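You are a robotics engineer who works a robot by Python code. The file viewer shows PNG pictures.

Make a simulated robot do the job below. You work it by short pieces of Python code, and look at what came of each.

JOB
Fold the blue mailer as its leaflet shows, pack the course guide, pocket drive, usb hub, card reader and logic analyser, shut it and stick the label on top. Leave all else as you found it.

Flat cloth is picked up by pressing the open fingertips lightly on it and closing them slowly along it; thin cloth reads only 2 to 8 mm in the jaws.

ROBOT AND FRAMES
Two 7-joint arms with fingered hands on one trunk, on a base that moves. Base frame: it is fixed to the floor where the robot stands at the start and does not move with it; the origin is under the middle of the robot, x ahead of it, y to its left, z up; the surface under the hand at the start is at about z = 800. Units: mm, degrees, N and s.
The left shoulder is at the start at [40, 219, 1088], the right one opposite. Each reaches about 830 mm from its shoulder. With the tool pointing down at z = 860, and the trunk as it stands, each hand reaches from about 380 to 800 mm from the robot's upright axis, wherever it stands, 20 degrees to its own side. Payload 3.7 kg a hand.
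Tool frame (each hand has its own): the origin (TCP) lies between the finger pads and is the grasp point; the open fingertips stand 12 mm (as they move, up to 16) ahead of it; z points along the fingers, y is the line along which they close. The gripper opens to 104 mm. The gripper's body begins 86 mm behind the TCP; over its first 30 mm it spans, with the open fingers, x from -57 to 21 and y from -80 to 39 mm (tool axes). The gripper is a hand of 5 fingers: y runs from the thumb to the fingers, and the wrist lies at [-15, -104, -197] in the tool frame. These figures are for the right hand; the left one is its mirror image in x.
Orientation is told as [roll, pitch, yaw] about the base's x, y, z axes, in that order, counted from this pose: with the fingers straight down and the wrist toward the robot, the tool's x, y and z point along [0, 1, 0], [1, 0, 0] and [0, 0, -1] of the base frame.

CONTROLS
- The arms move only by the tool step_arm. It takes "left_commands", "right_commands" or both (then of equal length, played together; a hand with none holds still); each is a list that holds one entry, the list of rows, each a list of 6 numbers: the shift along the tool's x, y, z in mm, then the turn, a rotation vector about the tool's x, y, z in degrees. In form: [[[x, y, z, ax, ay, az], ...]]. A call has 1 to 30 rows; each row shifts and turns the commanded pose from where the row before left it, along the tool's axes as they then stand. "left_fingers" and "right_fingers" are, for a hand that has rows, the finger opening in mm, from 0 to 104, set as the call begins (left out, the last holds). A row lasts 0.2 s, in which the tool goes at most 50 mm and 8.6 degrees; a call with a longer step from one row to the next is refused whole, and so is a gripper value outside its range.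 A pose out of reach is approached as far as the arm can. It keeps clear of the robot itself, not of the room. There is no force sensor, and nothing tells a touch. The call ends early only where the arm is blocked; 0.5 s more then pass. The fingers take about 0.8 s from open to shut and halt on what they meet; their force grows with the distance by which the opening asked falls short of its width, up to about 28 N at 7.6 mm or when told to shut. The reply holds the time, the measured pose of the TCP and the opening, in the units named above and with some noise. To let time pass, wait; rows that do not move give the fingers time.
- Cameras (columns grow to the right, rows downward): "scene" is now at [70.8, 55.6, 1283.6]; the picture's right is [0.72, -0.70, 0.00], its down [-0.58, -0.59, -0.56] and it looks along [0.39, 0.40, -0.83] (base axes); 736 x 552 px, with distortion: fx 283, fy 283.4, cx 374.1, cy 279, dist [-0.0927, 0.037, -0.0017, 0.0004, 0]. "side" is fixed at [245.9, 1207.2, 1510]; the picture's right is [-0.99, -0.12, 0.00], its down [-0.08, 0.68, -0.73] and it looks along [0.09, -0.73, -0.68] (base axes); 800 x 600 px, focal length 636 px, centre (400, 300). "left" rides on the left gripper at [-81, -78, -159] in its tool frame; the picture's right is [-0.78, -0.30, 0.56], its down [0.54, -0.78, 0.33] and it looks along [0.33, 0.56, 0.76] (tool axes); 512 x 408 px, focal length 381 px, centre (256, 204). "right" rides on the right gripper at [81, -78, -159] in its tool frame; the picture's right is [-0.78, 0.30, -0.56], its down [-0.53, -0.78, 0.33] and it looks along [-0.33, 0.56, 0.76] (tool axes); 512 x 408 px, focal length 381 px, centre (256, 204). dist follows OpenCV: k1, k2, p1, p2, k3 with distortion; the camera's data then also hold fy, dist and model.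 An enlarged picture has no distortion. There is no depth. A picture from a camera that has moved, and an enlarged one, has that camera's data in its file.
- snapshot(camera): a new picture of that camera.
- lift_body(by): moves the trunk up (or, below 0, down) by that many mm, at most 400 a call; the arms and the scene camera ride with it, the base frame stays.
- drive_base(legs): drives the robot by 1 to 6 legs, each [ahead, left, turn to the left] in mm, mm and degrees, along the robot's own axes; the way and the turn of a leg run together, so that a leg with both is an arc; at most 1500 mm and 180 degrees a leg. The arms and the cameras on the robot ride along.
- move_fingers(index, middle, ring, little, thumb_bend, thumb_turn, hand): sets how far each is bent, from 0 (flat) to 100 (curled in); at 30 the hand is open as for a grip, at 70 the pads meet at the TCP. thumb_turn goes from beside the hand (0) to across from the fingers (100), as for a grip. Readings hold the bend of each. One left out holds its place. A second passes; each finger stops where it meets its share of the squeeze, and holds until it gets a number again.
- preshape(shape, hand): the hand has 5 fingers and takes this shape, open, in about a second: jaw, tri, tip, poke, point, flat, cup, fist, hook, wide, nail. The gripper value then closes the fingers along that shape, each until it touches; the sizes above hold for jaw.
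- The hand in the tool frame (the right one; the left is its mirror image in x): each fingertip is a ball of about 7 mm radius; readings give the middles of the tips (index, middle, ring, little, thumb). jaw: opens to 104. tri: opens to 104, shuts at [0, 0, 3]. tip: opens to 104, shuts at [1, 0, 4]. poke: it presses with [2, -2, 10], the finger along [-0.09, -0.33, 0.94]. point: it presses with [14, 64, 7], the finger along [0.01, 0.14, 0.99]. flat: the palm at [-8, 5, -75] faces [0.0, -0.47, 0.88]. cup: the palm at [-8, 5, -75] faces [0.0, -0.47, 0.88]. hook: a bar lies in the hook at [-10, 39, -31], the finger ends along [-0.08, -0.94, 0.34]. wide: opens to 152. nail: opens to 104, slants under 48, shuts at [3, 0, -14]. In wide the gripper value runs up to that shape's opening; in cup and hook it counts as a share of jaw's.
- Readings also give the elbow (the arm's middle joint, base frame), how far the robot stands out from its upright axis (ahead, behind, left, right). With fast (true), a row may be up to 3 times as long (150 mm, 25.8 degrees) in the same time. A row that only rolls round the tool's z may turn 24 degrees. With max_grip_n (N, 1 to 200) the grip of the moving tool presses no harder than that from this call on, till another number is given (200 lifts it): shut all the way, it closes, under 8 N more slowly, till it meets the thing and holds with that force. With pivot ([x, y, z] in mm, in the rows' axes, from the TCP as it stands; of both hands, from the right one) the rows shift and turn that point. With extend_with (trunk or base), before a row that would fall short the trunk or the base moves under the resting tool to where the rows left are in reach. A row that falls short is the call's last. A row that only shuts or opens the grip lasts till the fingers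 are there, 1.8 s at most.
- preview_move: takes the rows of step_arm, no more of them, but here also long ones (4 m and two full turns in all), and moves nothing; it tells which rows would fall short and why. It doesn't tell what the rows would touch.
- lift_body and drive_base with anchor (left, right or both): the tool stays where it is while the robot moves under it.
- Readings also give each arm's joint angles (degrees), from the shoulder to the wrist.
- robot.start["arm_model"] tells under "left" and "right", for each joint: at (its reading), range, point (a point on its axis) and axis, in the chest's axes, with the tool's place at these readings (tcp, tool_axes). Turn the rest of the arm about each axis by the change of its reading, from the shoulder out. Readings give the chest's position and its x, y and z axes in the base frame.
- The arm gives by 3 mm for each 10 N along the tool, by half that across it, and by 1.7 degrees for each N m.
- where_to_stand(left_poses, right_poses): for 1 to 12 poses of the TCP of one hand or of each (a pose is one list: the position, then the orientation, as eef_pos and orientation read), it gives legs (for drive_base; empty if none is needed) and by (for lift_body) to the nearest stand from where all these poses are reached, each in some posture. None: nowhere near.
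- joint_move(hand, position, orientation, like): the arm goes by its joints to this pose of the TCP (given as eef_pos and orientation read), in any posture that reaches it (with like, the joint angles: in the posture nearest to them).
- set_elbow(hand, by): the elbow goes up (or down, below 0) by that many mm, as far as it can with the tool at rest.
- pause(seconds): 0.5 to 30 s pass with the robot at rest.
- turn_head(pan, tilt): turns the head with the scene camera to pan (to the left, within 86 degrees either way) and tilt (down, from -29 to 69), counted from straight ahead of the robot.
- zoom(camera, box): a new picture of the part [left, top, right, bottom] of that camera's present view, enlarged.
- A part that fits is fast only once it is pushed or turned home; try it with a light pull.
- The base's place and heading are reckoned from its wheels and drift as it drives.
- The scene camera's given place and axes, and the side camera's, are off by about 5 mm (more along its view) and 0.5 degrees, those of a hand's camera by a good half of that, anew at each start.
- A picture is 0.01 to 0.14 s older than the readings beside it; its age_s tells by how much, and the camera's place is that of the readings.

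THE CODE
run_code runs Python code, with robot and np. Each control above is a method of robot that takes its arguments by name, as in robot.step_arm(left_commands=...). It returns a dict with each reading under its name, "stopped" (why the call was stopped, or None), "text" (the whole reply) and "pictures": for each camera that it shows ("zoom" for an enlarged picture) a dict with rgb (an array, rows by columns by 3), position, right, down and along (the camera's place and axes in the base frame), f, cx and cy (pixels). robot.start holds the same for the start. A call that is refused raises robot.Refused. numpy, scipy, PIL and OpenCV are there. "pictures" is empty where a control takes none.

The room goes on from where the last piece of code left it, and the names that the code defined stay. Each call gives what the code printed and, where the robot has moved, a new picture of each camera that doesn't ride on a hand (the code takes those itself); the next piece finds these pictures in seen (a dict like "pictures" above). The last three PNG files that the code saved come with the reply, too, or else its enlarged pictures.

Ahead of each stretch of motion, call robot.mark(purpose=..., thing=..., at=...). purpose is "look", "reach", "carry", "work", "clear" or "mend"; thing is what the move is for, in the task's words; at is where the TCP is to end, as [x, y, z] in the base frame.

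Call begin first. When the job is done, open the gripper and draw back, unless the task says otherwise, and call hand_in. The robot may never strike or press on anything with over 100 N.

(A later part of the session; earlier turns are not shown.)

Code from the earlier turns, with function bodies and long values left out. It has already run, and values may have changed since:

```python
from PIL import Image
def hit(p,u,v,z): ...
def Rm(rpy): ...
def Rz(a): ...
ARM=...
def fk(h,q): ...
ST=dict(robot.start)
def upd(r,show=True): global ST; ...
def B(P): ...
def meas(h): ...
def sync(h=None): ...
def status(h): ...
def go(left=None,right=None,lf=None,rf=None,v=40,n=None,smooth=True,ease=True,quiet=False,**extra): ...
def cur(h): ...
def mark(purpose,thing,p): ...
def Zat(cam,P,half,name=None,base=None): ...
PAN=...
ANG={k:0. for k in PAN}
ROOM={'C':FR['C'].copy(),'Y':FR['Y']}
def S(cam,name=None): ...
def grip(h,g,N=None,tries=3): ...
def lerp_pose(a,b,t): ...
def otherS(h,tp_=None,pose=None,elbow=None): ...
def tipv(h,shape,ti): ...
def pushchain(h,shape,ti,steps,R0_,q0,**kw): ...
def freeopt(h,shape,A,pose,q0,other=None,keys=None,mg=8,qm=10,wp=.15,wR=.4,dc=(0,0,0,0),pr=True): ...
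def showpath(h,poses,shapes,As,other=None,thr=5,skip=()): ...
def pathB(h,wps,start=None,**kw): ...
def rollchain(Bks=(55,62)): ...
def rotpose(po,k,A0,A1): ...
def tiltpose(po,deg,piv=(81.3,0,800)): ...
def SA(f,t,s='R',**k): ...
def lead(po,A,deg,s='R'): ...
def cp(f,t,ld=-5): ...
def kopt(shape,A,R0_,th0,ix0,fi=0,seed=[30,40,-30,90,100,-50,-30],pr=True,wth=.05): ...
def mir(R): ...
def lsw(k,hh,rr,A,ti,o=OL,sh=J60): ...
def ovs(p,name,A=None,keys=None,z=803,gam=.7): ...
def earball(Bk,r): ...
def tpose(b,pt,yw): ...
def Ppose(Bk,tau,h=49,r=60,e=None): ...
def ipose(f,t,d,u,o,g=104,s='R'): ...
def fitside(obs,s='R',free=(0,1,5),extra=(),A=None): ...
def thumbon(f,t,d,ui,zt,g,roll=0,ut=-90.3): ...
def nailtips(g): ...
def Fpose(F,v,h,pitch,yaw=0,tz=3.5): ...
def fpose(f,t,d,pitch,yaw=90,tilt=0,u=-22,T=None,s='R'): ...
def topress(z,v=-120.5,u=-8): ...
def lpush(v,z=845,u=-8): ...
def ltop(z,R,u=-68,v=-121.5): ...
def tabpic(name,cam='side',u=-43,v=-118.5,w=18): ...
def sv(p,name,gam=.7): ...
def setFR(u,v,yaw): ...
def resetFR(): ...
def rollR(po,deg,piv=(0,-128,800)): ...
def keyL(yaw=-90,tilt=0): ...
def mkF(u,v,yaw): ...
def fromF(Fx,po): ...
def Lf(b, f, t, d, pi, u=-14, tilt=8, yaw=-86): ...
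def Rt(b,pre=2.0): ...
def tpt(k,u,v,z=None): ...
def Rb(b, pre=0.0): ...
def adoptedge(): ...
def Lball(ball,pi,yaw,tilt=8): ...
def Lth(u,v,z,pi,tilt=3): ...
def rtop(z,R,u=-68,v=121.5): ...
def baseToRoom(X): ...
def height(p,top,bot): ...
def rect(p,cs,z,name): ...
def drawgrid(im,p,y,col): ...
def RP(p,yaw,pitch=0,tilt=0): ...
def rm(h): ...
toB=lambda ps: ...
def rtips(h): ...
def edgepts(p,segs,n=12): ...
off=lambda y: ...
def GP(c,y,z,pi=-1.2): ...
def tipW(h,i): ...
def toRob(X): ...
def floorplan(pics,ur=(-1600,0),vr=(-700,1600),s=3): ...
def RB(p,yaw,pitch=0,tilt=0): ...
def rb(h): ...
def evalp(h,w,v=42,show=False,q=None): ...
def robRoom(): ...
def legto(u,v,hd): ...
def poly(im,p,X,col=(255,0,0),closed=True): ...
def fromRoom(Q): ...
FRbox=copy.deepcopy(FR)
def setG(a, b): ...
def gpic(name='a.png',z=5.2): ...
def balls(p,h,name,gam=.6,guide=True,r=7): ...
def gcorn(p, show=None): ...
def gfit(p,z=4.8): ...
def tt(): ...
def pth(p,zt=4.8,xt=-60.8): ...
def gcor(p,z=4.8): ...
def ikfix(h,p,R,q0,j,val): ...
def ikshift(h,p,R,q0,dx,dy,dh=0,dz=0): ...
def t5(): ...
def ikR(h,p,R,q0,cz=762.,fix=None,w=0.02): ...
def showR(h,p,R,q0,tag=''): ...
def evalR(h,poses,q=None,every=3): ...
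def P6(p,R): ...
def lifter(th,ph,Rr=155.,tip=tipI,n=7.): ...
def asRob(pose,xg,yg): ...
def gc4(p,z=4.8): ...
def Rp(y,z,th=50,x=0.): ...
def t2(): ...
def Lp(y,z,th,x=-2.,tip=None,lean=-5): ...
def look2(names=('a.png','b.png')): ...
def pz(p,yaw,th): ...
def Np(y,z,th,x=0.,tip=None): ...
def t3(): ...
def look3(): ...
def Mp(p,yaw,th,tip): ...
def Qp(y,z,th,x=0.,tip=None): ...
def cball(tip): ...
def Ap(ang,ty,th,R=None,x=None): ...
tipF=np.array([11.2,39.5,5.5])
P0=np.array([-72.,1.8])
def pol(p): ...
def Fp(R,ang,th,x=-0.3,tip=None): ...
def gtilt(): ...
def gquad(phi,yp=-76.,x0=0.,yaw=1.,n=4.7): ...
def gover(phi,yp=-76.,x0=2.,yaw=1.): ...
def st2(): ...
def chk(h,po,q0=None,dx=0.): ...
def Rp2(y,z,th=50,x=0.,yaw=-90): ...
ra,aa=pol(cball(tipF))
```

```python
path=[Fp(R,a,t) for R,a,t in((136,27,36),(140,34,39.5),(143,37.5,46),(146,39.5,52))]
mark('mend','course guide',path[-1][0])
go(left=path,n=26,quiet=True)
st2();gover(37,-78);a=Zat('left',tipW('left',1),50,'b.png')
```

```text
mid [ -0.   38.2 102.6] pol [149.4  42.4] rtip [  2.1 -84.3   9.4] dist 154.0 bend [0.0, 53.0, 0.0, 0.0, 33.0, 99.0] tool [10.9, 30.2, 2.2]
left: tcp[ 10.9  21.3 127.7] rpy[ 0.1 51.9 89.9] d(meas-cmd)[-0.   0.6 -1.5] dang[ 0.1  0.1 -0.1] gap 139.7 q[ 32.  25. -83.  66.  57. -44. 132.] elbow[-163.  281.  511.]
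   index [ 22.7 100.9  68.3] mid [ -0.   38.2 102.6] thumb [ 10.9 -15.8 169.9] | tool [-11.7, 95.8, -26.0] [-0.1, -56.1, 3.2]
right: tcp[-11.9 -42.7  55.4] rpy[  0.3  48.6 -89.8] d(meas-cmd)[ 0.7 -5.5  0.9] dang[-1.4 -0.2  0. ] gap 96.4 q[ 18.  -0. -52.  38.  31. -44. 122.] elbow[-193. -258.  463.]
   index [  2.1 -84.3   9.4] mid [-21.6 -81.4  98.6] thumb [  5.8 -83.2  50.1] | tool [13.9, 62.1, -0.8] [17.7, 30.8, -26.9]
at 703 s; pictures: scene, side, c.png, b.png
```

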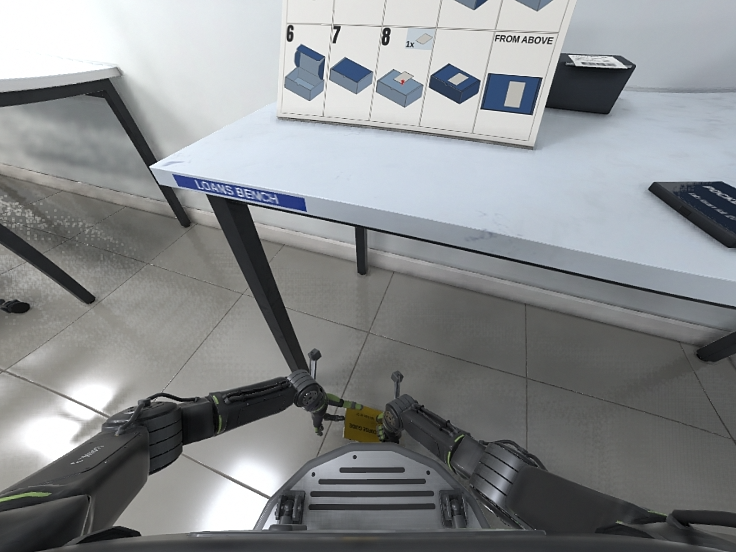

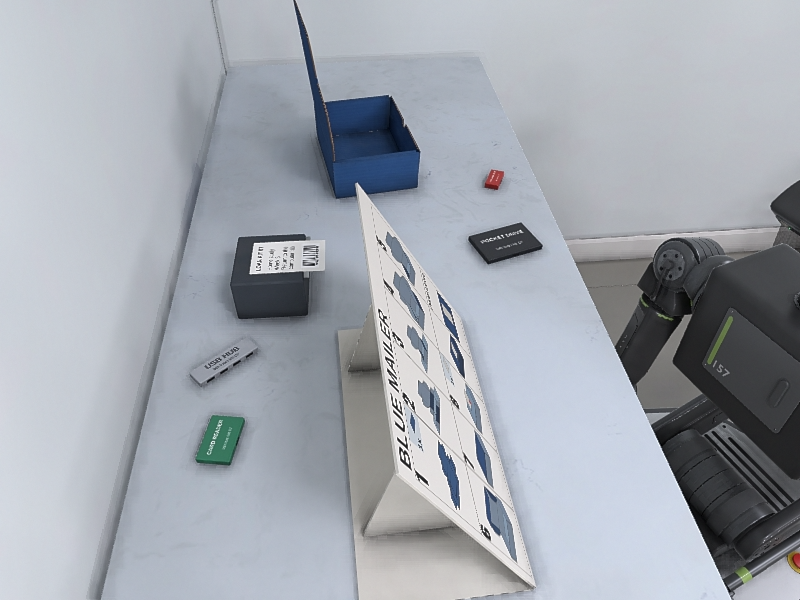

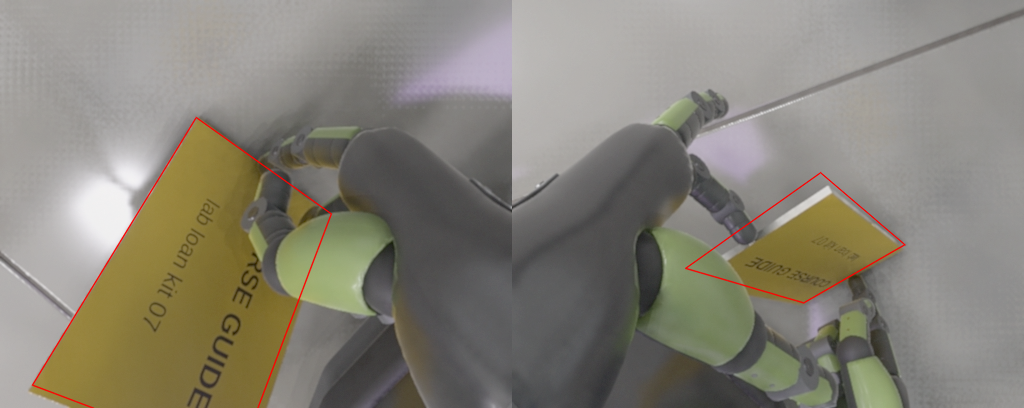

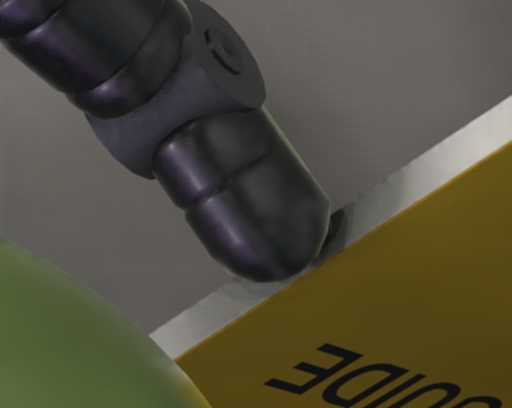

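```python
r=upd(robot.move_fingers(index=34,ring=34,hand='left'))
tM=np.array(ST['left_fingertips'][1]);ra,aa=pol(cball(tM));print(tM,ra,aa)
if abs(tM[1]-30)<4:
    path=[Fp(ra+d,aa+a,t,x=0.,tip=tM) for d,a,t in((-.3,2.5,58),(-.6,5,64.5),(-1,7.5,71))]
    mark('mend','course guide',path[-1][0])
    go(left=path,n=14,quiet=True)
st2()
for i in (0,1,2): print(i,B(tipW('left',i)),np.round(pol(B(tipW('left',i))),1))
gover(52,-74);a=Zat('left',tipW('left',1),60,'b.png')
```

```text
[10.9 30.2  2.2] 149.82568511163672 43.02444021268038
mid [ -1.2  22.  119.5] pol [150.6  51.4] rtip [  0.7 -81.3   6.7] dist 152.9 bend [34.0, 55.0, 34.0, 0.0, 34.0, 97.0] tool [11.9, 28.1, 1.7]
left: tcp[ 10.7  14.4 146.6] rpy[ 0.1 70.9 90. ] d(meas-cmd)[-0.2 -0.5  0.7] dang[ 0.1  0.  -0. ] gap 94.7 q[ 26.  27. -73.  60.  90. -38.  95.] elbow[-184.  293.  505.]
   index [16.  27.2 93.7] mid [ -1.2  22.  119.5] thumb [ 10.8  -7.  198.6] | tool [-5.4, 54.2, 5.2] [-0.1, -56.1, 3.2]
right: tcp[-11.6 -41.6  53.9] rpy[  0.2  49.1 -89.9] d(meas-cmd)[ 1.  -4.4 -0.6] dang[-0.9 -0.1 -0. ] gap 0.2 q[ 18.  -0. -52.  38.  31. -43. 122.] elbow[-193. -255.  465.]
   index [  0.7 -81.3   6.7] mid [-21.2 -80.6  96.7] thumb [  6.1 -82.1  48.3] | tool [12.2, 61.7, 0.9] [17.7, 30.8, -26.9]
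0 [16.  27.2 93.7] [135.2  42.8]
1 [ -1.2  22.  119.5] [150.6  51.4]
2 [-16.9  32.   95.7] [140.1  42.1]
at 707 s; pictures: scene, side, c.png, b.png
```

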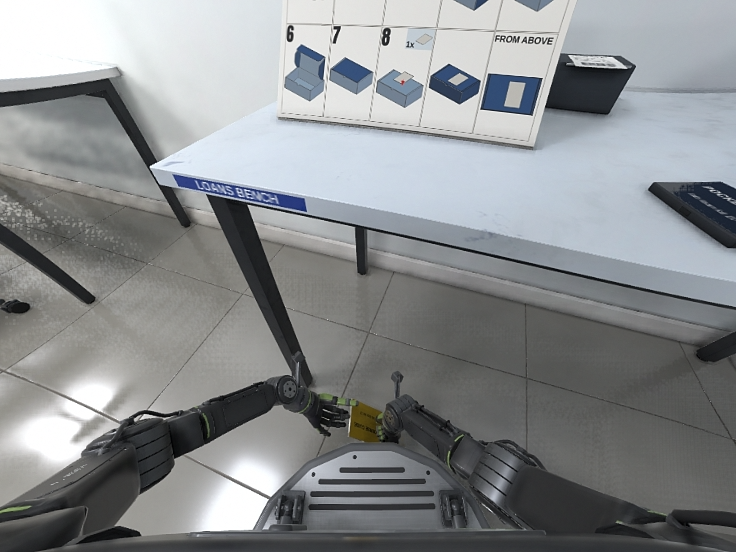

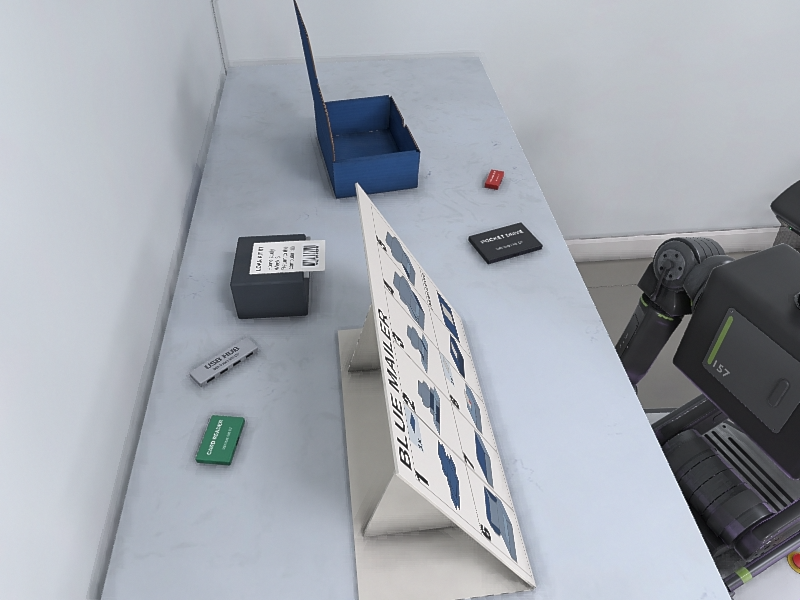

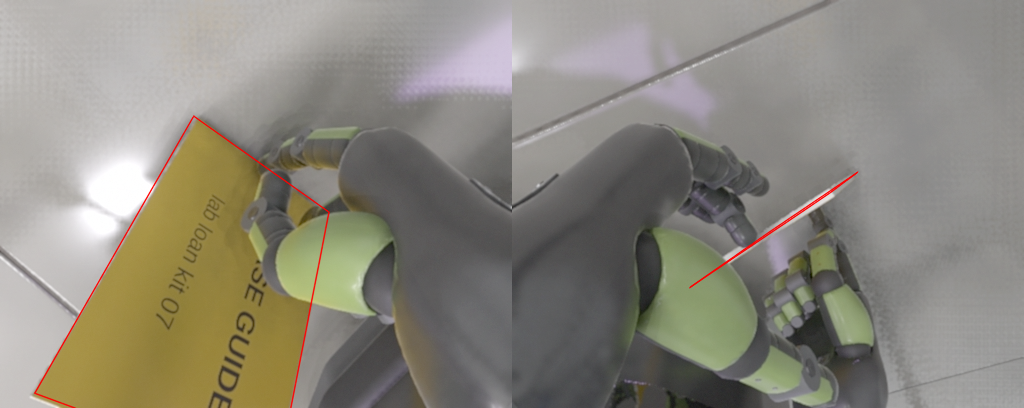

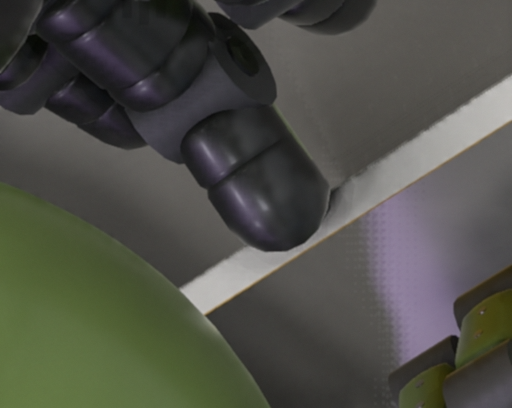

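```python
def Fy(R,ang,th,yaw=0.,x=0.,tip=None):
    a=np.radians(ang);Rr=Rz(90+yaw)@Rm([0,th,0]);return np.array([x,P0[0]+R*np.cos(a),P0[1]+R*np.sin(a)])-Rr@tip,Rr
r=upd(robot.move_fingers(index=51,ring=51,hand='left'))
tM=np.array(ST['left_fingertips'][1]);ra,aa=pol(cball(tM));print(ST['left_fingertips'],ra,aa)
path=[Fy(ra+d,aa+a,t,y,tip=tM) for d,a,t,y in((-.3,2,75,1.5),(-1,4,79,3),(-3.5,5.3,81,4),(-7,5.6,81.5,4))]
print('cam',path[-1][0]+path[-1][1]@[-81,-78,-159])
mark('mend','course guide',path[-1][0])
go(left=path,n=13,quiet=True)
st2();print(ST['left_fingertips'])
for i in (0,1,2): print(i,B(tipW('left',i)),np.round(pol(B(tipW('left',i))),1))
gover(60,-74);a=Zat('left',tipW('left',1),70,'b.png')
```

```text
[[-6.1, 37.0, 4.9], [11.9, 28.1, 1.7], [27.8, 32.9, 0.6], [54.4, 75.9, -36.7], [-0.1, -56.1, 3.2]] 150.35767523759213 51.106960640821036
cam [ 82.7 156.1 250.3]
mid [  3.2   3.4 118.8] pol [139.2  57.2] rtip [  2.3 -76.6   9.8] dist 135.2 bend [51.0, 53.0, 51.0, 0.0, 34.0, 98.0] tool [11.4, 30.0, 3.3]
left: tcp[ 14.7   3.2 148.9] rpy[ 0.9 81.7 94.8] d(meas-cmd)[ 2.7 -1.9 -0.8] dang[-0.2  0.1 -0. ] gap 72.5 q[ 21.  23. -62.  51. 104. -41.  75.] elbow[-203.  271.  481.]
   index [ 20.8   4.4 116.8] mid [  3.2   3.4 118.8] thumb [ 15.7  -8.1 204. ] | tool [-6.2, 31.9, 3.8] [-0.1, -56.1, 3.2]
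right: tcp[-12.7 -36.6  56.4] rpy[ -0.   49.9 -89.7] d(meas-cmd)[-0.1  0.6  1.9] dang[-0.1 -0.   0.3] gap 95.8 q[ 18.  -1. -52.  37.  32. -43. 120.] elbow[-193. -259.  466.]
   index [  2.3 -76.6   9.8] mid [-22.  -76.3  98.7] thumb [  5.3 -76.9  50.2] | tool [14.7, 61.5, -0.7] [17.7, 30.8, -26.9]
[[-6.2, 31.9, 3.8], [11.4, 30.0, 3.3], [27.8, 32.9, 0.6], [54.4, 75.9, -36.7], [-0.1, -56.1, 3.2]]
0 [ 20.8   4.4 116.8] [138.1  56.4]
1 [  3.2   3.4 118.8] [139.2  57.2]
2 [-13.4   5.4 116.3] [138.2  56. ]
at 712 s; pictures: scene, side, c.png, b.png
```

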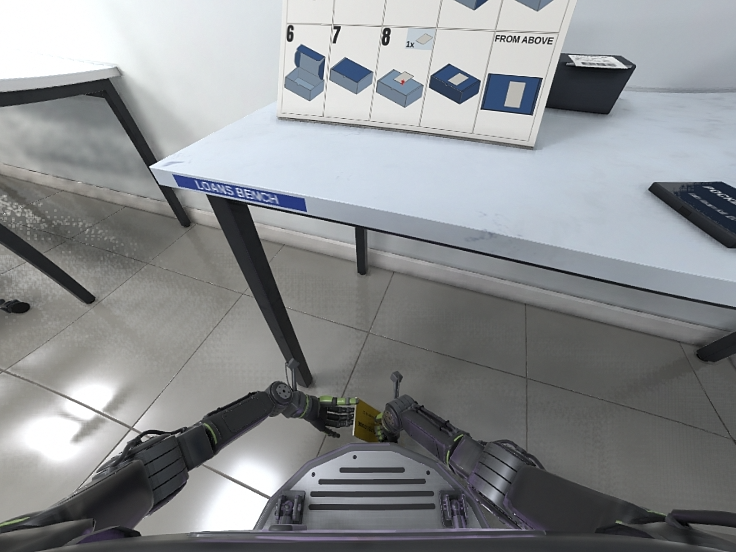

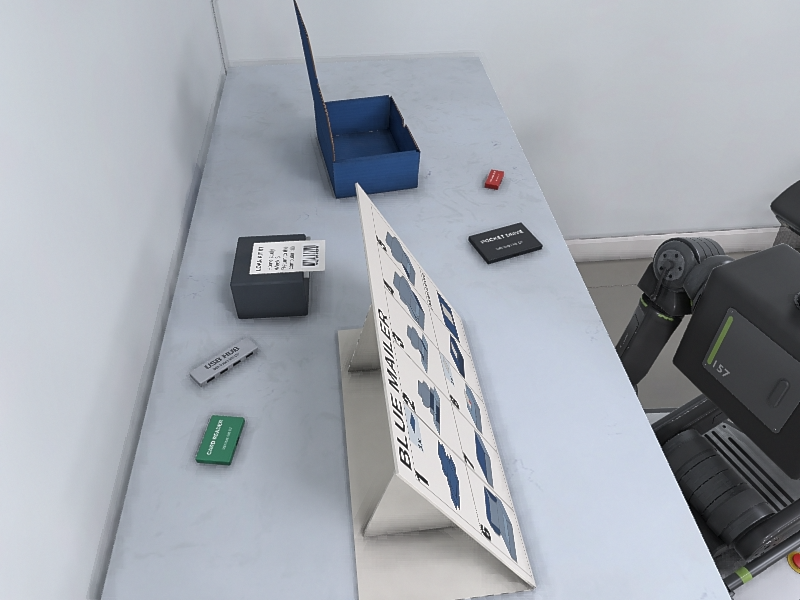

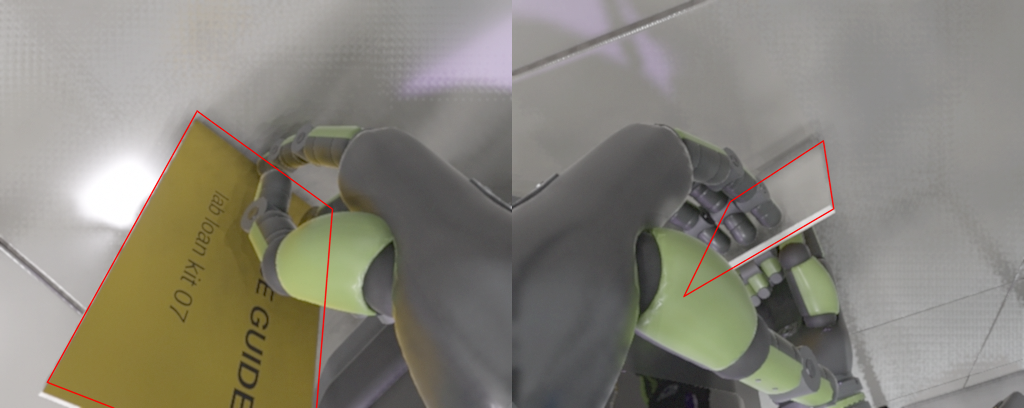

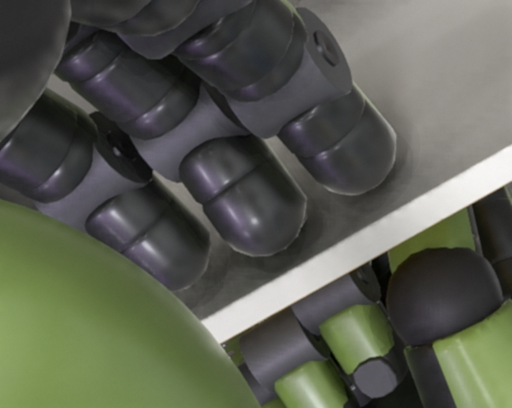

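```python
tM=np.array([11.4,30.0,3.3])
Rg_=Rz(90)@Rm([0,42,0]);pin=(np.array([4.,2.1,86.3]),Rg_)
print(pol(pin[0]+Rg_@tM))
path=[Fy(R,a,t,y,tip=tM,x=xx) for R,a,t,y,xx in((133,55,76,3,0),(125,49,65,2,-2),(117,41,53,1,-5))]+[pin]
mark('mend','course guide',path[-1][0])
go(left=path,n=18,quiet=True)
st2()
r=grip('left',40,N=20);print(ST['left_shape'])
gover(42,-73);a=Zat('left',tipW('left',1),110,'b.png')
```

```text
(np.float64(112.74654245837644), np.float64(33.34456626807499))
mid [-7.3 21.3 61.5] pol [110.8  32.6] rtip [  3.4 -77.    8.4] dist 111.8 bend [51.0, 52.0, 51.0, 0.0, 34.0, 98.0] tool [11.4, 30.5, 3.1]
left: tcp[ 4.2  0.7 84.2] rpy[ 0.1 42.  90. ] d(meas-cmd)[ 0.2 -1.4 -2.1] dang[-0.   0.1 -0. ] gap 72.5 q[ 33.  14. -89.  54.  49. -46. 142.] elbow[-146.  225.  500.]
   index [10.3 21.9 60. ] mid [-7.3 21.3 61.5] thumb [  4.3 -43.1 119.4] | tool [-6.2, 31.9, 3.8] [-0.1, -56.1, 3.2]
right: tcp[-11.3 -36.7  55.4] rpy[  0.2  50.  -89.7] d(meas-cmd)[1.3 0.5 0.9] dang[ 0.  -0.1  0.2] gap 95.8 q[ 18.  -1. -52.  37.  32. -42. 120.] elbow[-192. -256.  467.]
   index [  3.4 -77.    8.4] mid [-20.7 -76.5  97.6] thumb [  6.6 -77.   49.1] | tool [14.4, 62.0, -0.7] [17.7, 30.8, -26.9]
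left gap 39.1 t 717.8 [[-6.2, 28.4, 4.4], [10.8, 27.7, 3.9], [28.2, 27.7, 0.2], [41.9, 29.6, -12.4], [-0.1, -27.3, 2.8]]
jaw
at 718 s; pictures: scene, side, c.png, b.png
```

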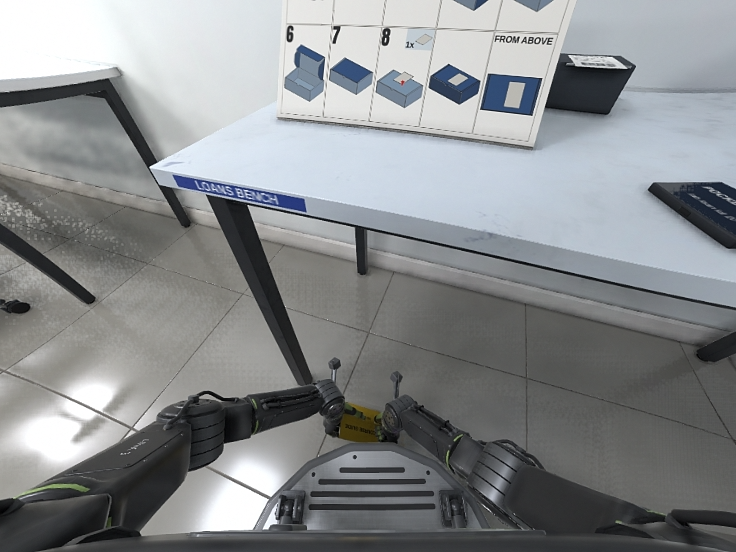

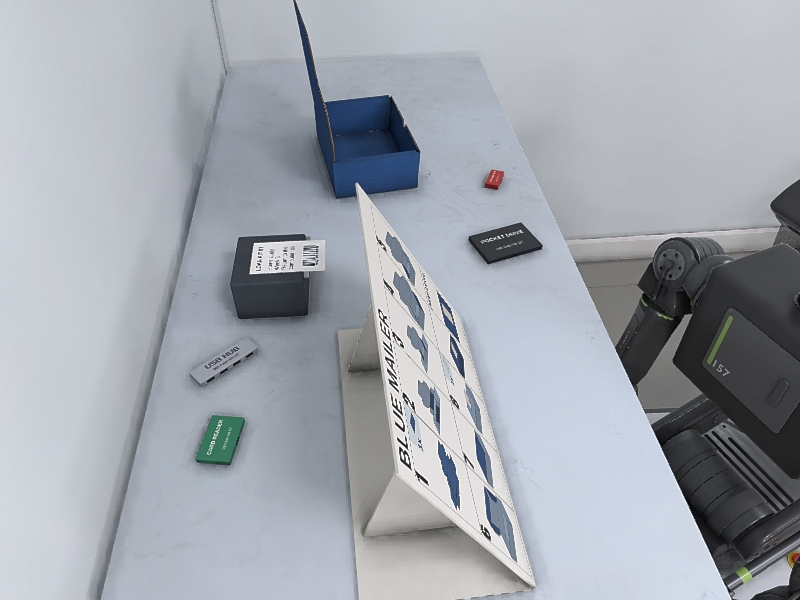

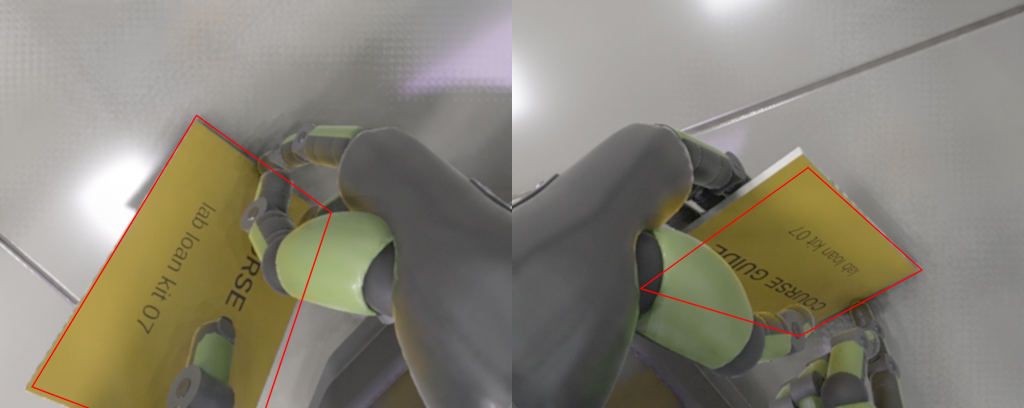

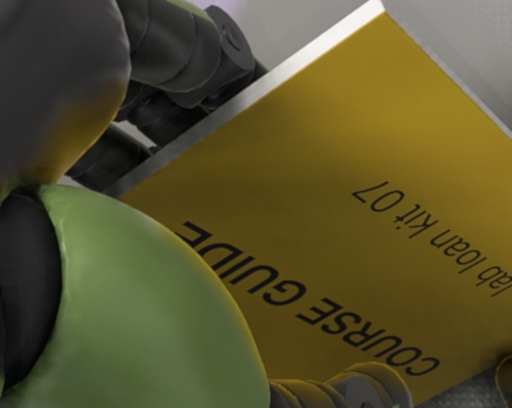

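```python
r=grip('left',0,N=20)
r=upd(robot.pause(seconds=0.6));print(ST['left_fingertips'],ST['left_finger_gap'])
status('left');status('right')
gover(47,-73);a=Zat('left',tipW('left',4),110,'b.png')
```

```text
left gap 0.1 t 720.1 [[-6.8, 5.9, 3.7], [9.7, 5.3, 3.7], [27.9, 4.1, 1.2], [43.0, 3.2, -12.6], [-0.3, -9.0, 3.3]]
[[-4.9, 6.3, 3.5], [11.3, 4.9, 4.9], [28.1, 3.5, 0.4], [43.0, 3.2, -12.6], [-0.3, -9.0, 3.3]] 0.1
left: tcp[ 4.2  0.5 84.2] rpy[ 0.  42.2 89.8] d(meas-cmd)[ 0.2 -1.6 -2.1] dang[-0.2  0.  -0.2] gap 0.1 q[ 33.  14. -89.  54.  49. -46. 142.] elbow[-146.  225.  500.]
   index [ 9.1  2.8 77.4] mid [-7.1  0.8 77.3] thumb [ 4.4 -8.4 87.8] | tool [-4.9, 6.3, 3.5] [-0.3, -9.0, 3.3]
right: tcp[-11.4 -38.2  56.3] rpy[  0.2  49.8 -89.8] d(meas-cmd)[ 1.2 -1.1  1.8] dang[-0.2 -0.1  0.1] gap 0.0 q[ 18.  -1. -52.  37.  32. -43. 121.] elbow[-192. -256.  467.]
   index [  3.3 -79.3   8.7] mid [-21.  -77.8  98.7] thumb [  6.3 -78.6  50.2] | tool [14.6, 62.9, -0.7] [17.7, 30.8, -26.9]
at 721 s; pictures: scene, side, c.png, b.png
```

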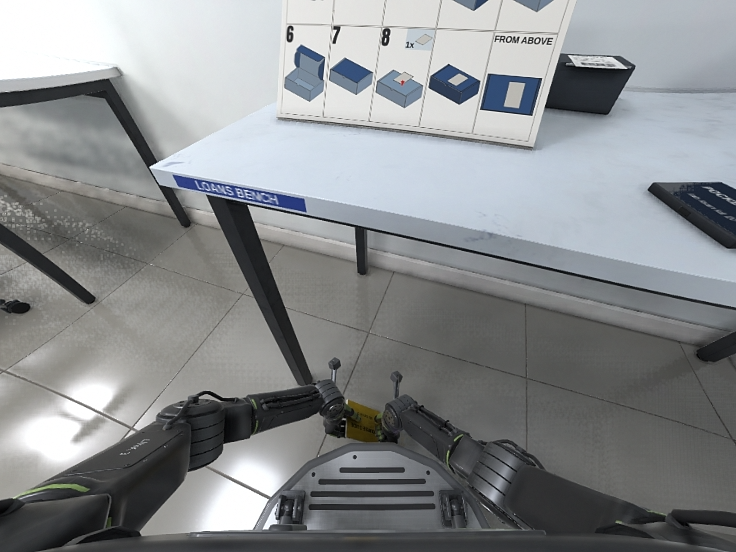

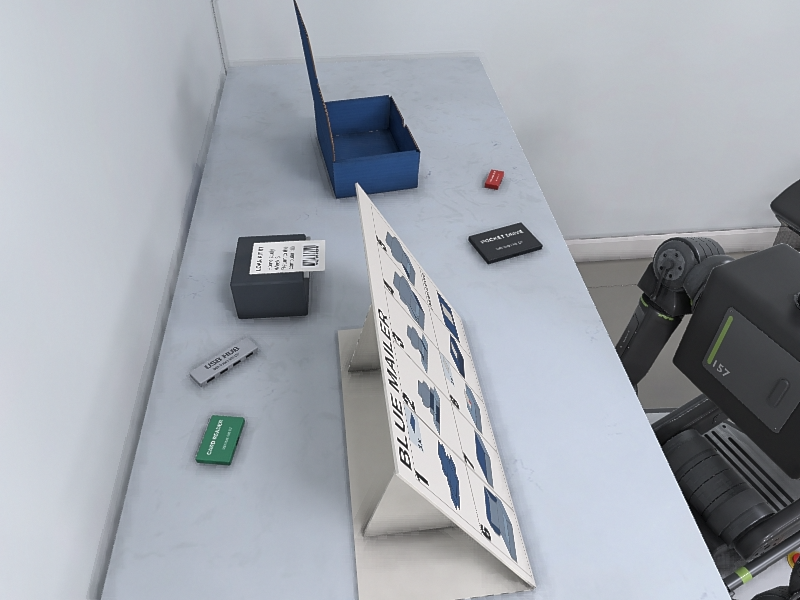

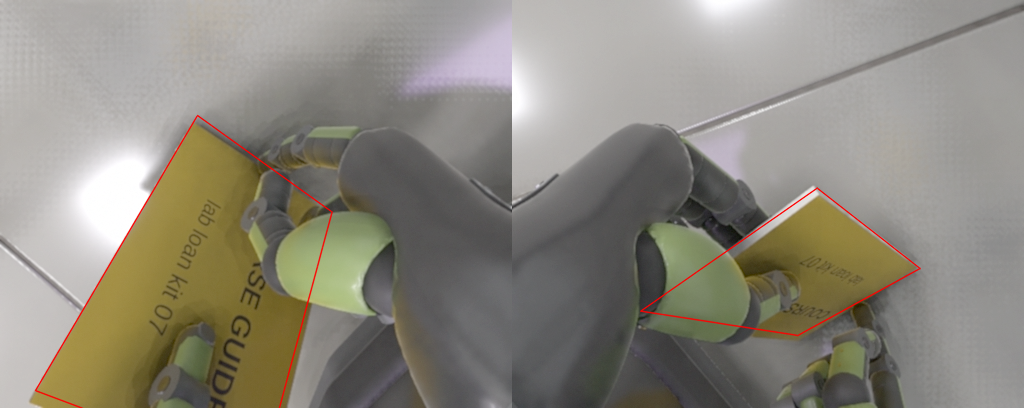

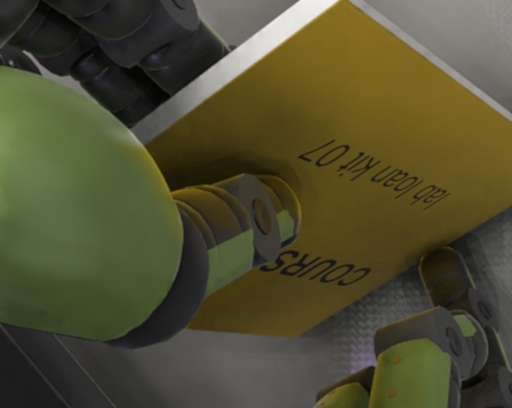

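```python
p,R=cur('left');pr_,Rr2=cur('right')
L1=(p-R[:,2]*18,R);L2=(p+[0,32,48],Rz(90)@Rm([0,33,0]))
mark('carry','course guide',L2[0])
go(left=[L1,L2],right=[(pr_+[0,-14,8],Rr2),(pr_+[0,-60,50],Rr2)],n=9)
print(ST['left_fingertips'])
def gtool(p,h='left',d=(-35.5,112.5),yy=-4.3):
    pp,Rr=meas(h);return np.array([pp+Rr@[x,yy,z] for x,z in((-49,d[0]),(-49,d[1]),(56,d[1]),(56,d[0]))])
ims=[]
for p_ in(S('right'),S('left')):
    im=(255*(np.asarray(p_['rgb'])/255.)**.6).astype(np.uint8).copy();poly(im,p_,gtool(p_));ims.append(im)
Image.fromarray(np.hstack(ims)).save('c.png')
```

```text
left: tcp[  5.5  32.1 132.9] rpy[ 0.2 32.9 89.7] d(meas-cmd)[ 1.5 -2.  -1.4] dang[ 0.1  0.2 -0.4] gap 0.1 q[ 38.  21. -92.  71.  43. -62. 154.] elbow[-132.  261.  523.]
   index [ 13.6  36.2 125.9] mid [ -5.8  33.6 126.2] thumb [  6.8  23.7 134.6] | tool [-8.1, 7.3, 3.6] [-1.3, -8.0, 3.2]
right: tcp[-11.5 -97.7 104.8] rpy[  0.   50.  -89.8] d(meas-cmd)[ 1.1 -0.6  0.3] dang[-0.   0.   0.2] gap 0.0 q[ 12.  14. -49.  65.  32. -55. 124.] elbow[-228. -339.  459.]
   index [   3.3 -138.6   57.1] mid [ -20.8 -137.5  147. ] thumb [   6.4 -138.1   98.5] | tool [14.6, 62.9, -0.7] [17.7, 30.8, -26.9]
[[-8.1, 7.3, 3.6], [11.3, 4.9, 4.9], [28.4, 2.7, -0.1], [41.9, 2.3, -12.5], [-1.3, -8.0, 3.2]]
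at 723 s; pictures: scene, side, c.png
```

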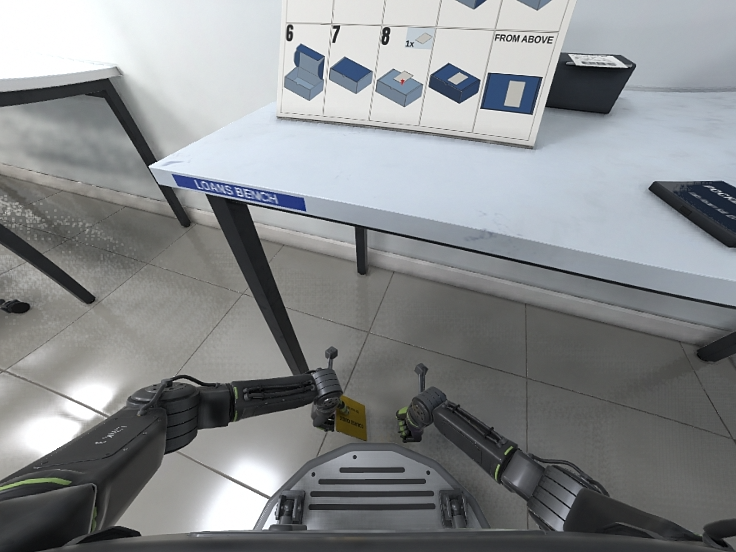

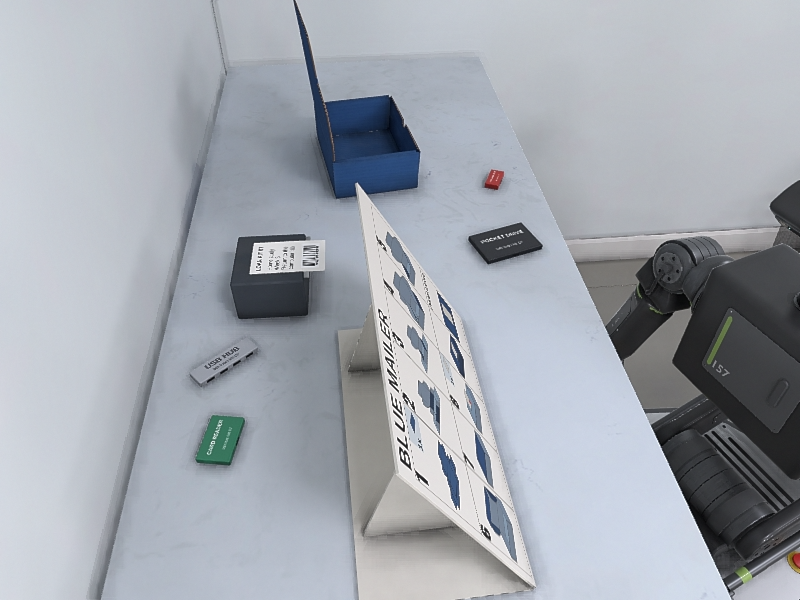

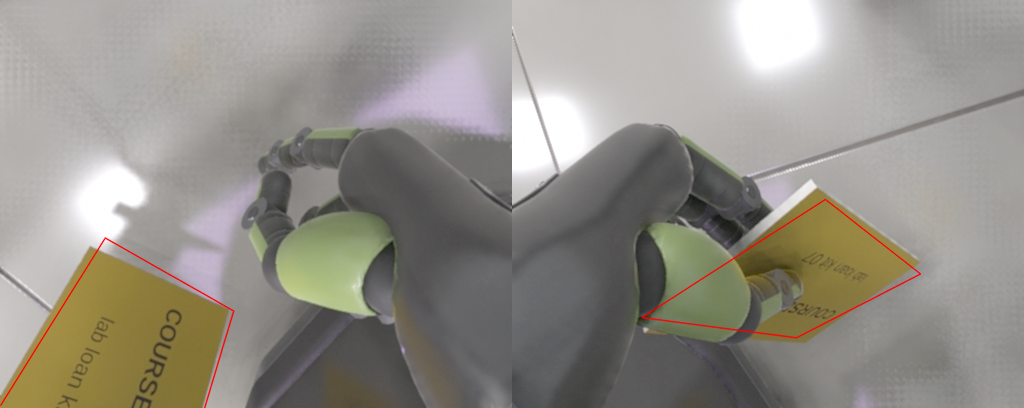

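```python
print({h:ARM[h]['rng'].tolist() for h in ARM});print(FRbox,ROOM,robRoom());print(ANG);print(list(PAN))
for h in ARM: print(h,np.round(fk(h,np.array(ST[h+'_joint angles']))[2]))
```

```text
{'left': [[-66.0, 170.0], [-23.0, 147.0], [-147.0, 147.0], [2.0, 144.0], [-164.0, 164.0], [-115.0, 115.0], [-172.0, 172.0]], 'right': [[-66.0, 170.0], [-23.0, 147.0], [-147.0, 147.0], [2.0, 144.0], [-164.0, 164.0], [-115.0, 115.0], [-172.0, 172.0]]}
{'C': array([463.4,  38.5,   0. ]), 'Y': np.float64(20.878190976107216)} {'C': array([413.9, 100.9,   0. ]), 'Y': np.float64(12.893335395250244)} (array([-637.1,  484. ]), np.float64(18.606664604749756))
{'floor': 0.0, 'F': np.float64(85.49105066134227), 'Bk': np.float64(89.82913766397785), 'lid': -3, 'tuck': 0.0, 'eFL': 90, 'eBL': 90, 'oL': 90, 'sL': 90, 'iL': 90, 'wL': 0.0, 'eFR': 90, 'eBR': 90, 'oR': np.float64(90.20102387495), 'sR': 90.0, 'iR': 90.0, 'wR': 10}
['floor', 'F', 'Bk', 'lid', 'tuck', 'eFL', 'eBL', 'oL', 'sL', 'iL', 'wL', 'eFR', 'eBR', 'oR', 'sR', 'iR', 'wR']
left [[  40.  148.    1.]
 [  40.  216.    1.]
 [  95.  251.  -69.]
 [ 226.  312. -238.]
 [ 270.  253. -300.]
 [ 342.  100. -405.]
 [ 342.  104. -460.]]
right [[  40. -153.    0.]
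 [  40. -222.    0.]
 [  59. -245.  -90.]
 [ 115. -286. -302.]
 [ 178. -244. -361.]
 [ 317. -132. -450.]
 [ 317. -120. -504.]]
at 723 s; pictures: none, as the robot has not moved
```

```python
print(ST['left_fingertips'])
BOXR=(34.3,-71.8,8.0)   # box in the room frame
def b2r(po,bx=None):
    bx=bx or BOXR;R=Rm(po[1]) if np.shape(po[1])==(3,) else po[1]
    return Rz(bx[2])@np.array(po[0],float)+[bx[0],bx[1],0],Rz(bx[2])@R
def ikS(h,po,st,q0,cz=1088.,w=0.02):
    p=Rz(-st[2])@(np.array(po[0],float)-[st[0],st[1],0]);R=Rz(-st[2])@po[1]
    q,e,m,Pj=ikR(h,p,R,q0,cz=cz,w=w);return q,e,m,Pj@Rz(st[2]).T+[st[0],st[1],0]
def Gp(phi,th=None,R=114.,vb=-100.,u=-18.,yaw=90.):
    th=90-phi if th is None else th;a=np.radians(phi)
    return np.array([u,vb+R*np.cos(a),803+R*np.sin(a)]),Rz(yaw)@Rm([0,th,0])
GP=[(Gp(65)[0]+[0,0,110],Gp(65)[1]),Gp(65),Gp(48),(np.array([-18,20,850.]),Rz(90)@Rm([0,36,0]))]
DRV=(np.array([-198,240.5,810.]),Rm([0,0,-73]))
for st in((-540,0,-10),(-540,0,5),(-520,-100,8),(-540,-50,15),(-500,-100,20),(-560,-100,10),(-460,-60,8)):
    print(st);q=np.array([40,30,-80,70,40,-60,140.])
    for po in GP:
        q,e,m,Pj=ikS('left',b2r(po),st,q);print('   ',np.round(q),round(e,1),round(m),'elb',np.round(Pj[3]))
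    q,e,m,Pj=ikS('left',DRV,st,np.array([0,50,-40,120,40,-70,0.]));print('  drv',np.round(q),round(e,1),round(m),'elb',np.round(Pj[3]))
```

```text
[[-8.1, 7.3, 3.6], [11.3, 4.9, 4.9], [28.4, 2.7, -0.1], [41.9, 2.3, -12.5], [-1.3, -8.0, 3.2]]
(-540, 0, -10)
    [ 108.  -14.  -99.   24.  102. -110.  145.] 0.0 5 elb [-194.   63. 1180.]
    [  98.   -7. -101.   40.   99. -100.  154.] 0.0 15 elb [-168.   94. 1131.]
    [ 96.  14. -97.  69.  99. -82. 162.] 0.0 10 elb [-146.  209. 1120.]
    [  94.   18. -100.   73.   96.  -84.  163.] 0.0 9 elb [-146.  230. 1106.]
  drv [ 43.  99. -66. 130. 108. -38. -46.] 0.0 14 elb [-422.  520. 1117.]
(-540, 0, 5)
    [ 107.  -22.  -90.   30.   96. -102.  145.] 38.6 1 elb [-235.  103. 1174.]
    [ 95. -22. -90.  32.  87. -96. 147.] 29.6 1 elb [-223.  105. 1112.]
    [ 92. -11. -90.  44.  95. -87. 148.] 0.0 12 elb [-206.  166. 1100.]
    [ 90.  -6. -94.  50.  92. -88. 150.] 0.0 17 elb [-202.  192. 1086.]
  drv [ 44.  70. -53. 120.  96. -60. -39.] 0.0 24 elb [-450.  519. 1009.]
(-520, -100, 8)
    [ 110.  -19.  -98.   29.  103. -108.  137.] 0.0 4 elb [-219.   36. 1185.]
    [ 99. -14. -99.  43.  97. -99. 146.] 0.0 9 elb [-200.   66. 1132.]
    [ 95.   5. -95.  66.  99. -83. 150.] 0.0 22 elb [-198.  173. 1115.]
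    [ 93.   9. -98.  69.  95. -85. 150.] 0.0 22 elb [-201.  191. 1101.]
  drv [ 29.  76. -36. 111. 107. -67. -59.] 0.0 33 elb [-495.  430. 1019.]
(-540, -50, 15)
    [108. -22. -90.  37.  98. -98. 143.] 49.9 1 elb [-259.  104. 1178.]
    [ 95. -22. -90.  40.  87. -93. 145.] 42.1 1 elb [-246.  108. 1113.]
    [ 91. -20. -88.  34.  93. -88. 137.] 0.0 3 elb [-243.  122. 1096.]
    [ 88. -15. -91.  41.  89. -89. 139.] 0.0 8 elb [-240.  151. 1080.]
  drv [ 55.  60. -61. 107. 101. -67. -50.] 0.0 37 elb [-482.  465.  998.]
(-500, -100, 20)
    [ 110.  -22.  -90.   41.  100. -102.  142.] 26.0 1 elb [-236.   77. 1186.]
    [ 96. -22. -90.  45.  88. -98. 145.] 18.5 1 elb [-221.   83. 1116.]
    [ 94. -10. -93.  56.  98. -85. 144.] 0.0 13 elb [-221.  150. 1107.]
    [ 91.  -7. -95.  59.  93. -87. 144.] 0.0 16 elb [-223.  170. 1092.]
  drv [ 55.  62. -61. 105. 106. -71. -59.] 0.0 39 elb [-498.  421. 1005.]
(-560, -100, 10)
    [ 107.  -22.  -90.   22.   92. -105.  131.] 24.3 1 elb [-264.   30. 1171.]
    [ 95. -22. -90.  24.  85. -98. 134.] 14.2 1 elb [-253.   32. 1112.]
    [ 92.  -5. -90.  44.  95. -87. 138.] 0.0 18 elb [-240.  126. 1099.]
    [ 89.  -1. -93.  49.  91. -88. 138.] 0.0 22 elb [-241.  148. 1085.]
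  drv [ 49.  67. -53. 101. 106. -70. -59.] 0.0 43 elb [-498.  421. 1007.]
(-460, -60, 8)
    [ 116.  -16. -102.   50.  116. -103.  153.] 0.0 7 elb [-168.   93. 1218.]
    [ 104.  -13. -103.   59.  105.  -95.  160.] 0.0 10 elb [-144.  109. 1156.]
    [ 99.   5. -99.  80. 102. -78. 164.] 0.0 8 elb [-140.  211. 1136.]
    [  96.    8. -101.   83.   97.  -81.  164.] 0.0 8 elb [-142.  230. 1119.]
  drv [  9.  86. -25. 127. 107. -55. -54.] 0.0 17 elb [-471.  476. 1061.]
at 723 s; pictures: none, as the robot has not moved
```

```python
def Gm(phi,th=None,R=114.,vb=100.,u=-3.,yaw=-90.):
    th=90-phi if th is None else th;a=np.radians(phi)
    return np.array([u,vb-R*np.cos(a),803+R*np.sin(a)]),Rz(yaw)@Rm([0,th,0])
GM=[(Gm(70)[0]+[0,0,110],Gm(70)[1]),Gm(70),Gm(50),(np.array([-3,-20,850.]),Rz(-90)@Rm([0,34,0]))]
for cz in(1088,1200):
  for st in((-520,-150,8),(-480,-150,8),(-480,-100,-10),(-470,-60,-15),(-500,-60,-25),(-430,-120,0)):
    print(cz,st);q=np.array([70,40,-60,60,90,-70,-30.])
    for po in GM:
        q,e,m,Pj=ikS('left',b2r(po),st,q,cz);print('   ',np.round(q),round(e,1),round(m),'elb',np.round(Pj[3]))
    q,e,m,Pj=ikS('left',DRV,st,np.array([0,50,-40,120,40,-70,0.]),cz);print('  drv',np.round(q),round(e,1),round(m),'elb',np.round(Pj[3]))
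```

```text
1088 (-520, -150, 8)
    [104.  12. -86.  52. 110. -92. -47.] 0.0 23 elb [-215.  158. 1169.]
    [ 92.  16. -85.  60. 101. -84. -45.] 0.0 31 elb [-212.  179. 1102.]
    [ 94.  -3. -94.  43.  93. -92. -44.] 0.0 20 elb [-193.   76. 1108.]
    [ 88.  -9. -88.  36.  89. -87. -45.] 0.0 14 elb [-194.   47. 1077.]
  drv [ 24.  77. -29. 103. 112. -72. -68.] 0.0 41 elb [-505.  381. 1023.]
1088 (-480, -150, 8)
    [106.  19. -87.  68. 112. -90. -39.] 0.0 25 elb [-191.  197. 1173.]
    [ 93.  22. -86.  75. 102. -81. -37.] 0.0 34 elb [-187.  213. 1105.]
    [ 96.   4. -97.  62.  97. -89. -33.] 0.0 26 elb [-158.  118. 1122.]
    [ 89.   0. -92.  58.  92. -85. -33.] 0.0 23 elb [-154.   95. 1085.]
  drv [ 18.  90. -33. 110. 121. -61. -75.] 0.0 34 elb [-495.  387. 1082.]
1088 (-480, -100, -10)
    [108.  41. -89.  87. 110. -88. -23.] 0.0 27 elb [-132.  252. 1169.]
    [ 93.  43. -86.  94.  99. -79. -22.] 0.0 36 elb [-128.  264. 1103.]
    [  99.   24. -100.   80.   98.  -88.  -17.] 0.0 27 elb [ -93.  166. 1131.]
    [ 91.  20. -95.  76.  93. -83. -17.] 0.0 32 elb [ -87.  144. 1093.]
  drv [-41.  44.  53. 126.  97. -92. -60.] 0.0 18 elb [-494.  359.  919.]
1088 (-470, -60, -15)
    [109.  43. -89.  92. 109. -87. -15.] 0.0 28 elb [ -99.  273. 1170.]
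    [ 93.  46. -87.  99.  97. -79. -14.] 0.0 36 elb [ -93.  284. 1104.]
    [  99.   26. -100.   83.   99.  -88.  -11.] 0.0 27 elb [ -63.  180. 1133.]
    [ 91.  22. -95.  79.  93. -83. -10.] 0.0 32 elb [ -58.  158. 1094.]
  drv [-45.  35.  57. 134.  94. -94. -56.] 0.0 10 elb [-487.  371.  903.]
1088 (-500, -60, -25)
    [110.  56. -90.  94. 108. -89. -16.] 0.0 26 elb [-100.  268. 1157.]
    [ 92.  59. -84. 101.  97. -80. -15.] 0.0 35 elb [ -98.  281. 1097.]
    [  99.   40. -100.   87.   97.  -89.  -10.] 0.0 26 elb [ -63.  181. 1127.]
    [ 91.  36. -94.  83.  92. -83. -10.] 0.0 32 elb [ -57.  158. 1091.]
  drv [-48.  26.  68. 132.  95. -97. -60.] 0.0 12 elb [-487.  347.  900.]
1088 (-430, -120, 0)
    [108.  34. -88.  91. 112. -86. -22.] 0.0 29 elb [-129.  256. 1176.]
    [ 94.  36. -87.  98. 100. -78. -21.] 0.0 37 elb [-123.  268. 1108.]
    [ 100.   17. -100.   85.   99.  -86.  -15.] 0.0 29 elb [ -84.  170. 1138.]
    [ 92.  13. -96.  81.  93. -82. -14.] 0.0 33 elb [ -76.  149. 1097.]
  drv [-39.  51.  46. 126.  99. -91. -63.] 0.0 18 elb [-498.  351.  933.]
1200 (-520, -150, 8)
    [ 92.  16. -85.  60. 101. -84. -45.] 0.0 31 elb [-212.  179. 1213.]
    [ 79.  15. -82.  59.  91. -77. -48.] 0.0 38 elb [-216.  175. 1143.]
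    [ 80.  -5. -89.  39.  80. -85. -46.] 0.0 18 elb [-197.   65. 1146.]
    [ 75. -14. -82.  23.  76. -79. -53.] 0.0 9 elb [-207.   13. 1124.]
  drv [ 14.  66. -29.  93. 103. -67. -78.] 0.0 48 elb [-500.  360. 1073.]
1200 (-480, -150, 8)
    [ 93.  22. -86.  75. 101. -81. -37.] 0.0 34 elb [-187.  213. 1216.]
    [ 78.  22. -84.  74.  90. -75. -40.] 0.0 40 elb [-191.  210. 1142.]
    [ 82.   3. -94.  59.  84. -84. -34.] 0.0 26 elb [-159.  112. 1153.]
    [ 75.  -2. -89.  51.  79. -79. -37.] 0.0 21 elb [-164.   80. 1118.]
  drv [ -2.  70. -18. 100. 104. -64. -79.] 0.0 44 elb [-496.  365. 1087.]
1200 (-480, -100, -10)
    [ 93.  43. -86.  94.  99. -79. -22.] 0.0 36 elb [-128.  265. 1214.]
    [ 76.  43. -82.  93.  86. -73. -24.] 0.0 42 elb [-132.  263. 1143.]
    [ 83.  24. -96.  77.  85. -82. -17.] 0.0 33 elb [ -92.  162. 1163.]
    [ 75.  18. -90.  70.  79. -78. -19.] 0.0 37 elb [ -96.  135. 1123.]
  drv [-39.  37.  37. 115.  85. -83. -74.] 0.0 27 elb [-507.  329. 1001.]
1200 (-470, -60, -15)
    [ 93.  46. -86.  99.  97. -79. -14.] 0.0 36 elb [ -93.  284. 1214.]
    [ 75.  45. -82.  98.  84. -72. -16.] 0.0 43 elb [ -98.  283. 1143.]
    [ 83.  25. -97.  81.  85. -82. -11.] 0.0 33 elb [ -62.  176. 1164.]
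    [ 75.  20. -91.  74.  79. -78. -13.] 0.0 37 elb [ -67.  150. 1124.]
  drv [-43.  27.  41. 123.  80. -85. -72.] 0.0 21 elb [-507.  333.  987.]
1200 (-500, -60, -25)
    [ 91.  59. -84. 101.  96. -80. -15.] 0.0 35 elb [ -98.  281. 1208.]
    [ 71.  58. -78. 100.  85. -72. -17.] 0.0 43 elb [-104.  280. 1146.]
    [ 82.  39. -95.  84.  84. -82. -11.] 0.0 33 elb [ -62.  176. 1164.]
    [ 74.  33. -88.  78.  79. -77. -12.] 0.0 38 elb [ -65.  150. 1126.]
  drv [-45.  19.  53. 121.  81. -88. -75.] 0.0 21 elb [-505.  309.  984.]
1200 (-430, -120, 0)
    [ 93.  36. -87.  98.  99. -78. -21.] 0.0 37 elb [-123.  268. 1219.]
    [ 77.  36. -85.  97.  86. -73. -22.] 0.0 42 elb [-127.  266. 1143.]
    [ 84.  16. -98.  82.  85. -82. -15.] 0.0 33 elb [ -82.  167. 1165.]
    [ 76.  12. -93.  76.  79. -78. -17.] 0.0 35 elb [ -85.  141. 1122.]
  drv [-37.  45.  29. 115.  88. -80. -76.] 0.0 29 elb [-507.  328. 1018.]
at 723 s; pictures: none, as the robot has not moved
```

```python
ps=S('side');print('bin',baseToRoom(hit(ps,787,212,300)),baseToRoom(hit(ps,785,262,0)))
robot.mark(purpose='carry',thing='course guide',at=[round(float(x),1) for x in (Rz(ROOM['Y'])@np.array([-460,250,460.])+ROOM['C'])])
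l=legto(-815,130,3);print(l)
r=upd(robot.drive_base(legs=[l]));sync();print(robRoom(),ST['left_fingertips'])
r=upd(robot.lift_body(by=340));sync();print(ST['chest position'],ST['left_fingertips'],ST['stands out'])
def robF():
    x,y,h=ST['robot x, y, heading'];return {'C':np.array([x,y,0.]),'Y':h}
FR=robF();status('left');status('right')
sv(S('left'),'a.png')
```

```text
bin [[-1347.8  -456.4   300. ]] [[-1522.8  -546.1     0. ]]
[-241.8695988183501, -315.3886258586896, -15.606664604749756]
(array([-825.4,  127. ]), np.float64(2.206664604749756)) [[-12.7, 4.0, 3.7], [11.5, 5.0, 3.4], [28.8, 3.2, 0.8], [42.6, 1.8, -11.8], [0.9, -10.0, 2.8]]
[-417.9, 38.9, 1099.0] [[-3.5, 7.4, 3.9], [10.9, 5.7, 4.0], [28.1, 1.2, -0.2], [41.6, 1.9, -12.3], [0.5, -8.3, 3.3]] [390.0, 381.0, 384.0, 365.0]
left: tcp[355.4  81.8 472.4] rpy[ 0.2 32.8 88.2] d(meas-cmd)[0. 0. 0.] dang[-0.  0. -0.] gap 0.1 q[ 38.  21. -92.  72.  43. -62. 154.] elbow[224. 314. 860.]
   index [359.   85.8 465.1] mid [344.6  84.8 466. ] thumb [354.6  73.1 474.1] | tool [-3.5, 7.4, 3.9] [0.5, -8.3, 3.3]
right: tcp[333.8 -49.2 443.4] rpy[  0.   50.  -91.5] d(meas-cmd)[0. 0. 0.] dang[ 0. -0. -0.] gap 0.0 q[ 12.  15. -49.  66.  32. -56. 124.] elbow[ 114. -286.  800.]
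   index [347.3 -90.5 395.7] mid [323.3 -88.6 485.6] thumb [350.5 -90.  437.1] | tool [14.6, 62.9, -0.7] [17.7, 30.8, -26.9]
at 731 s; pictures: scene, side, a.png
```

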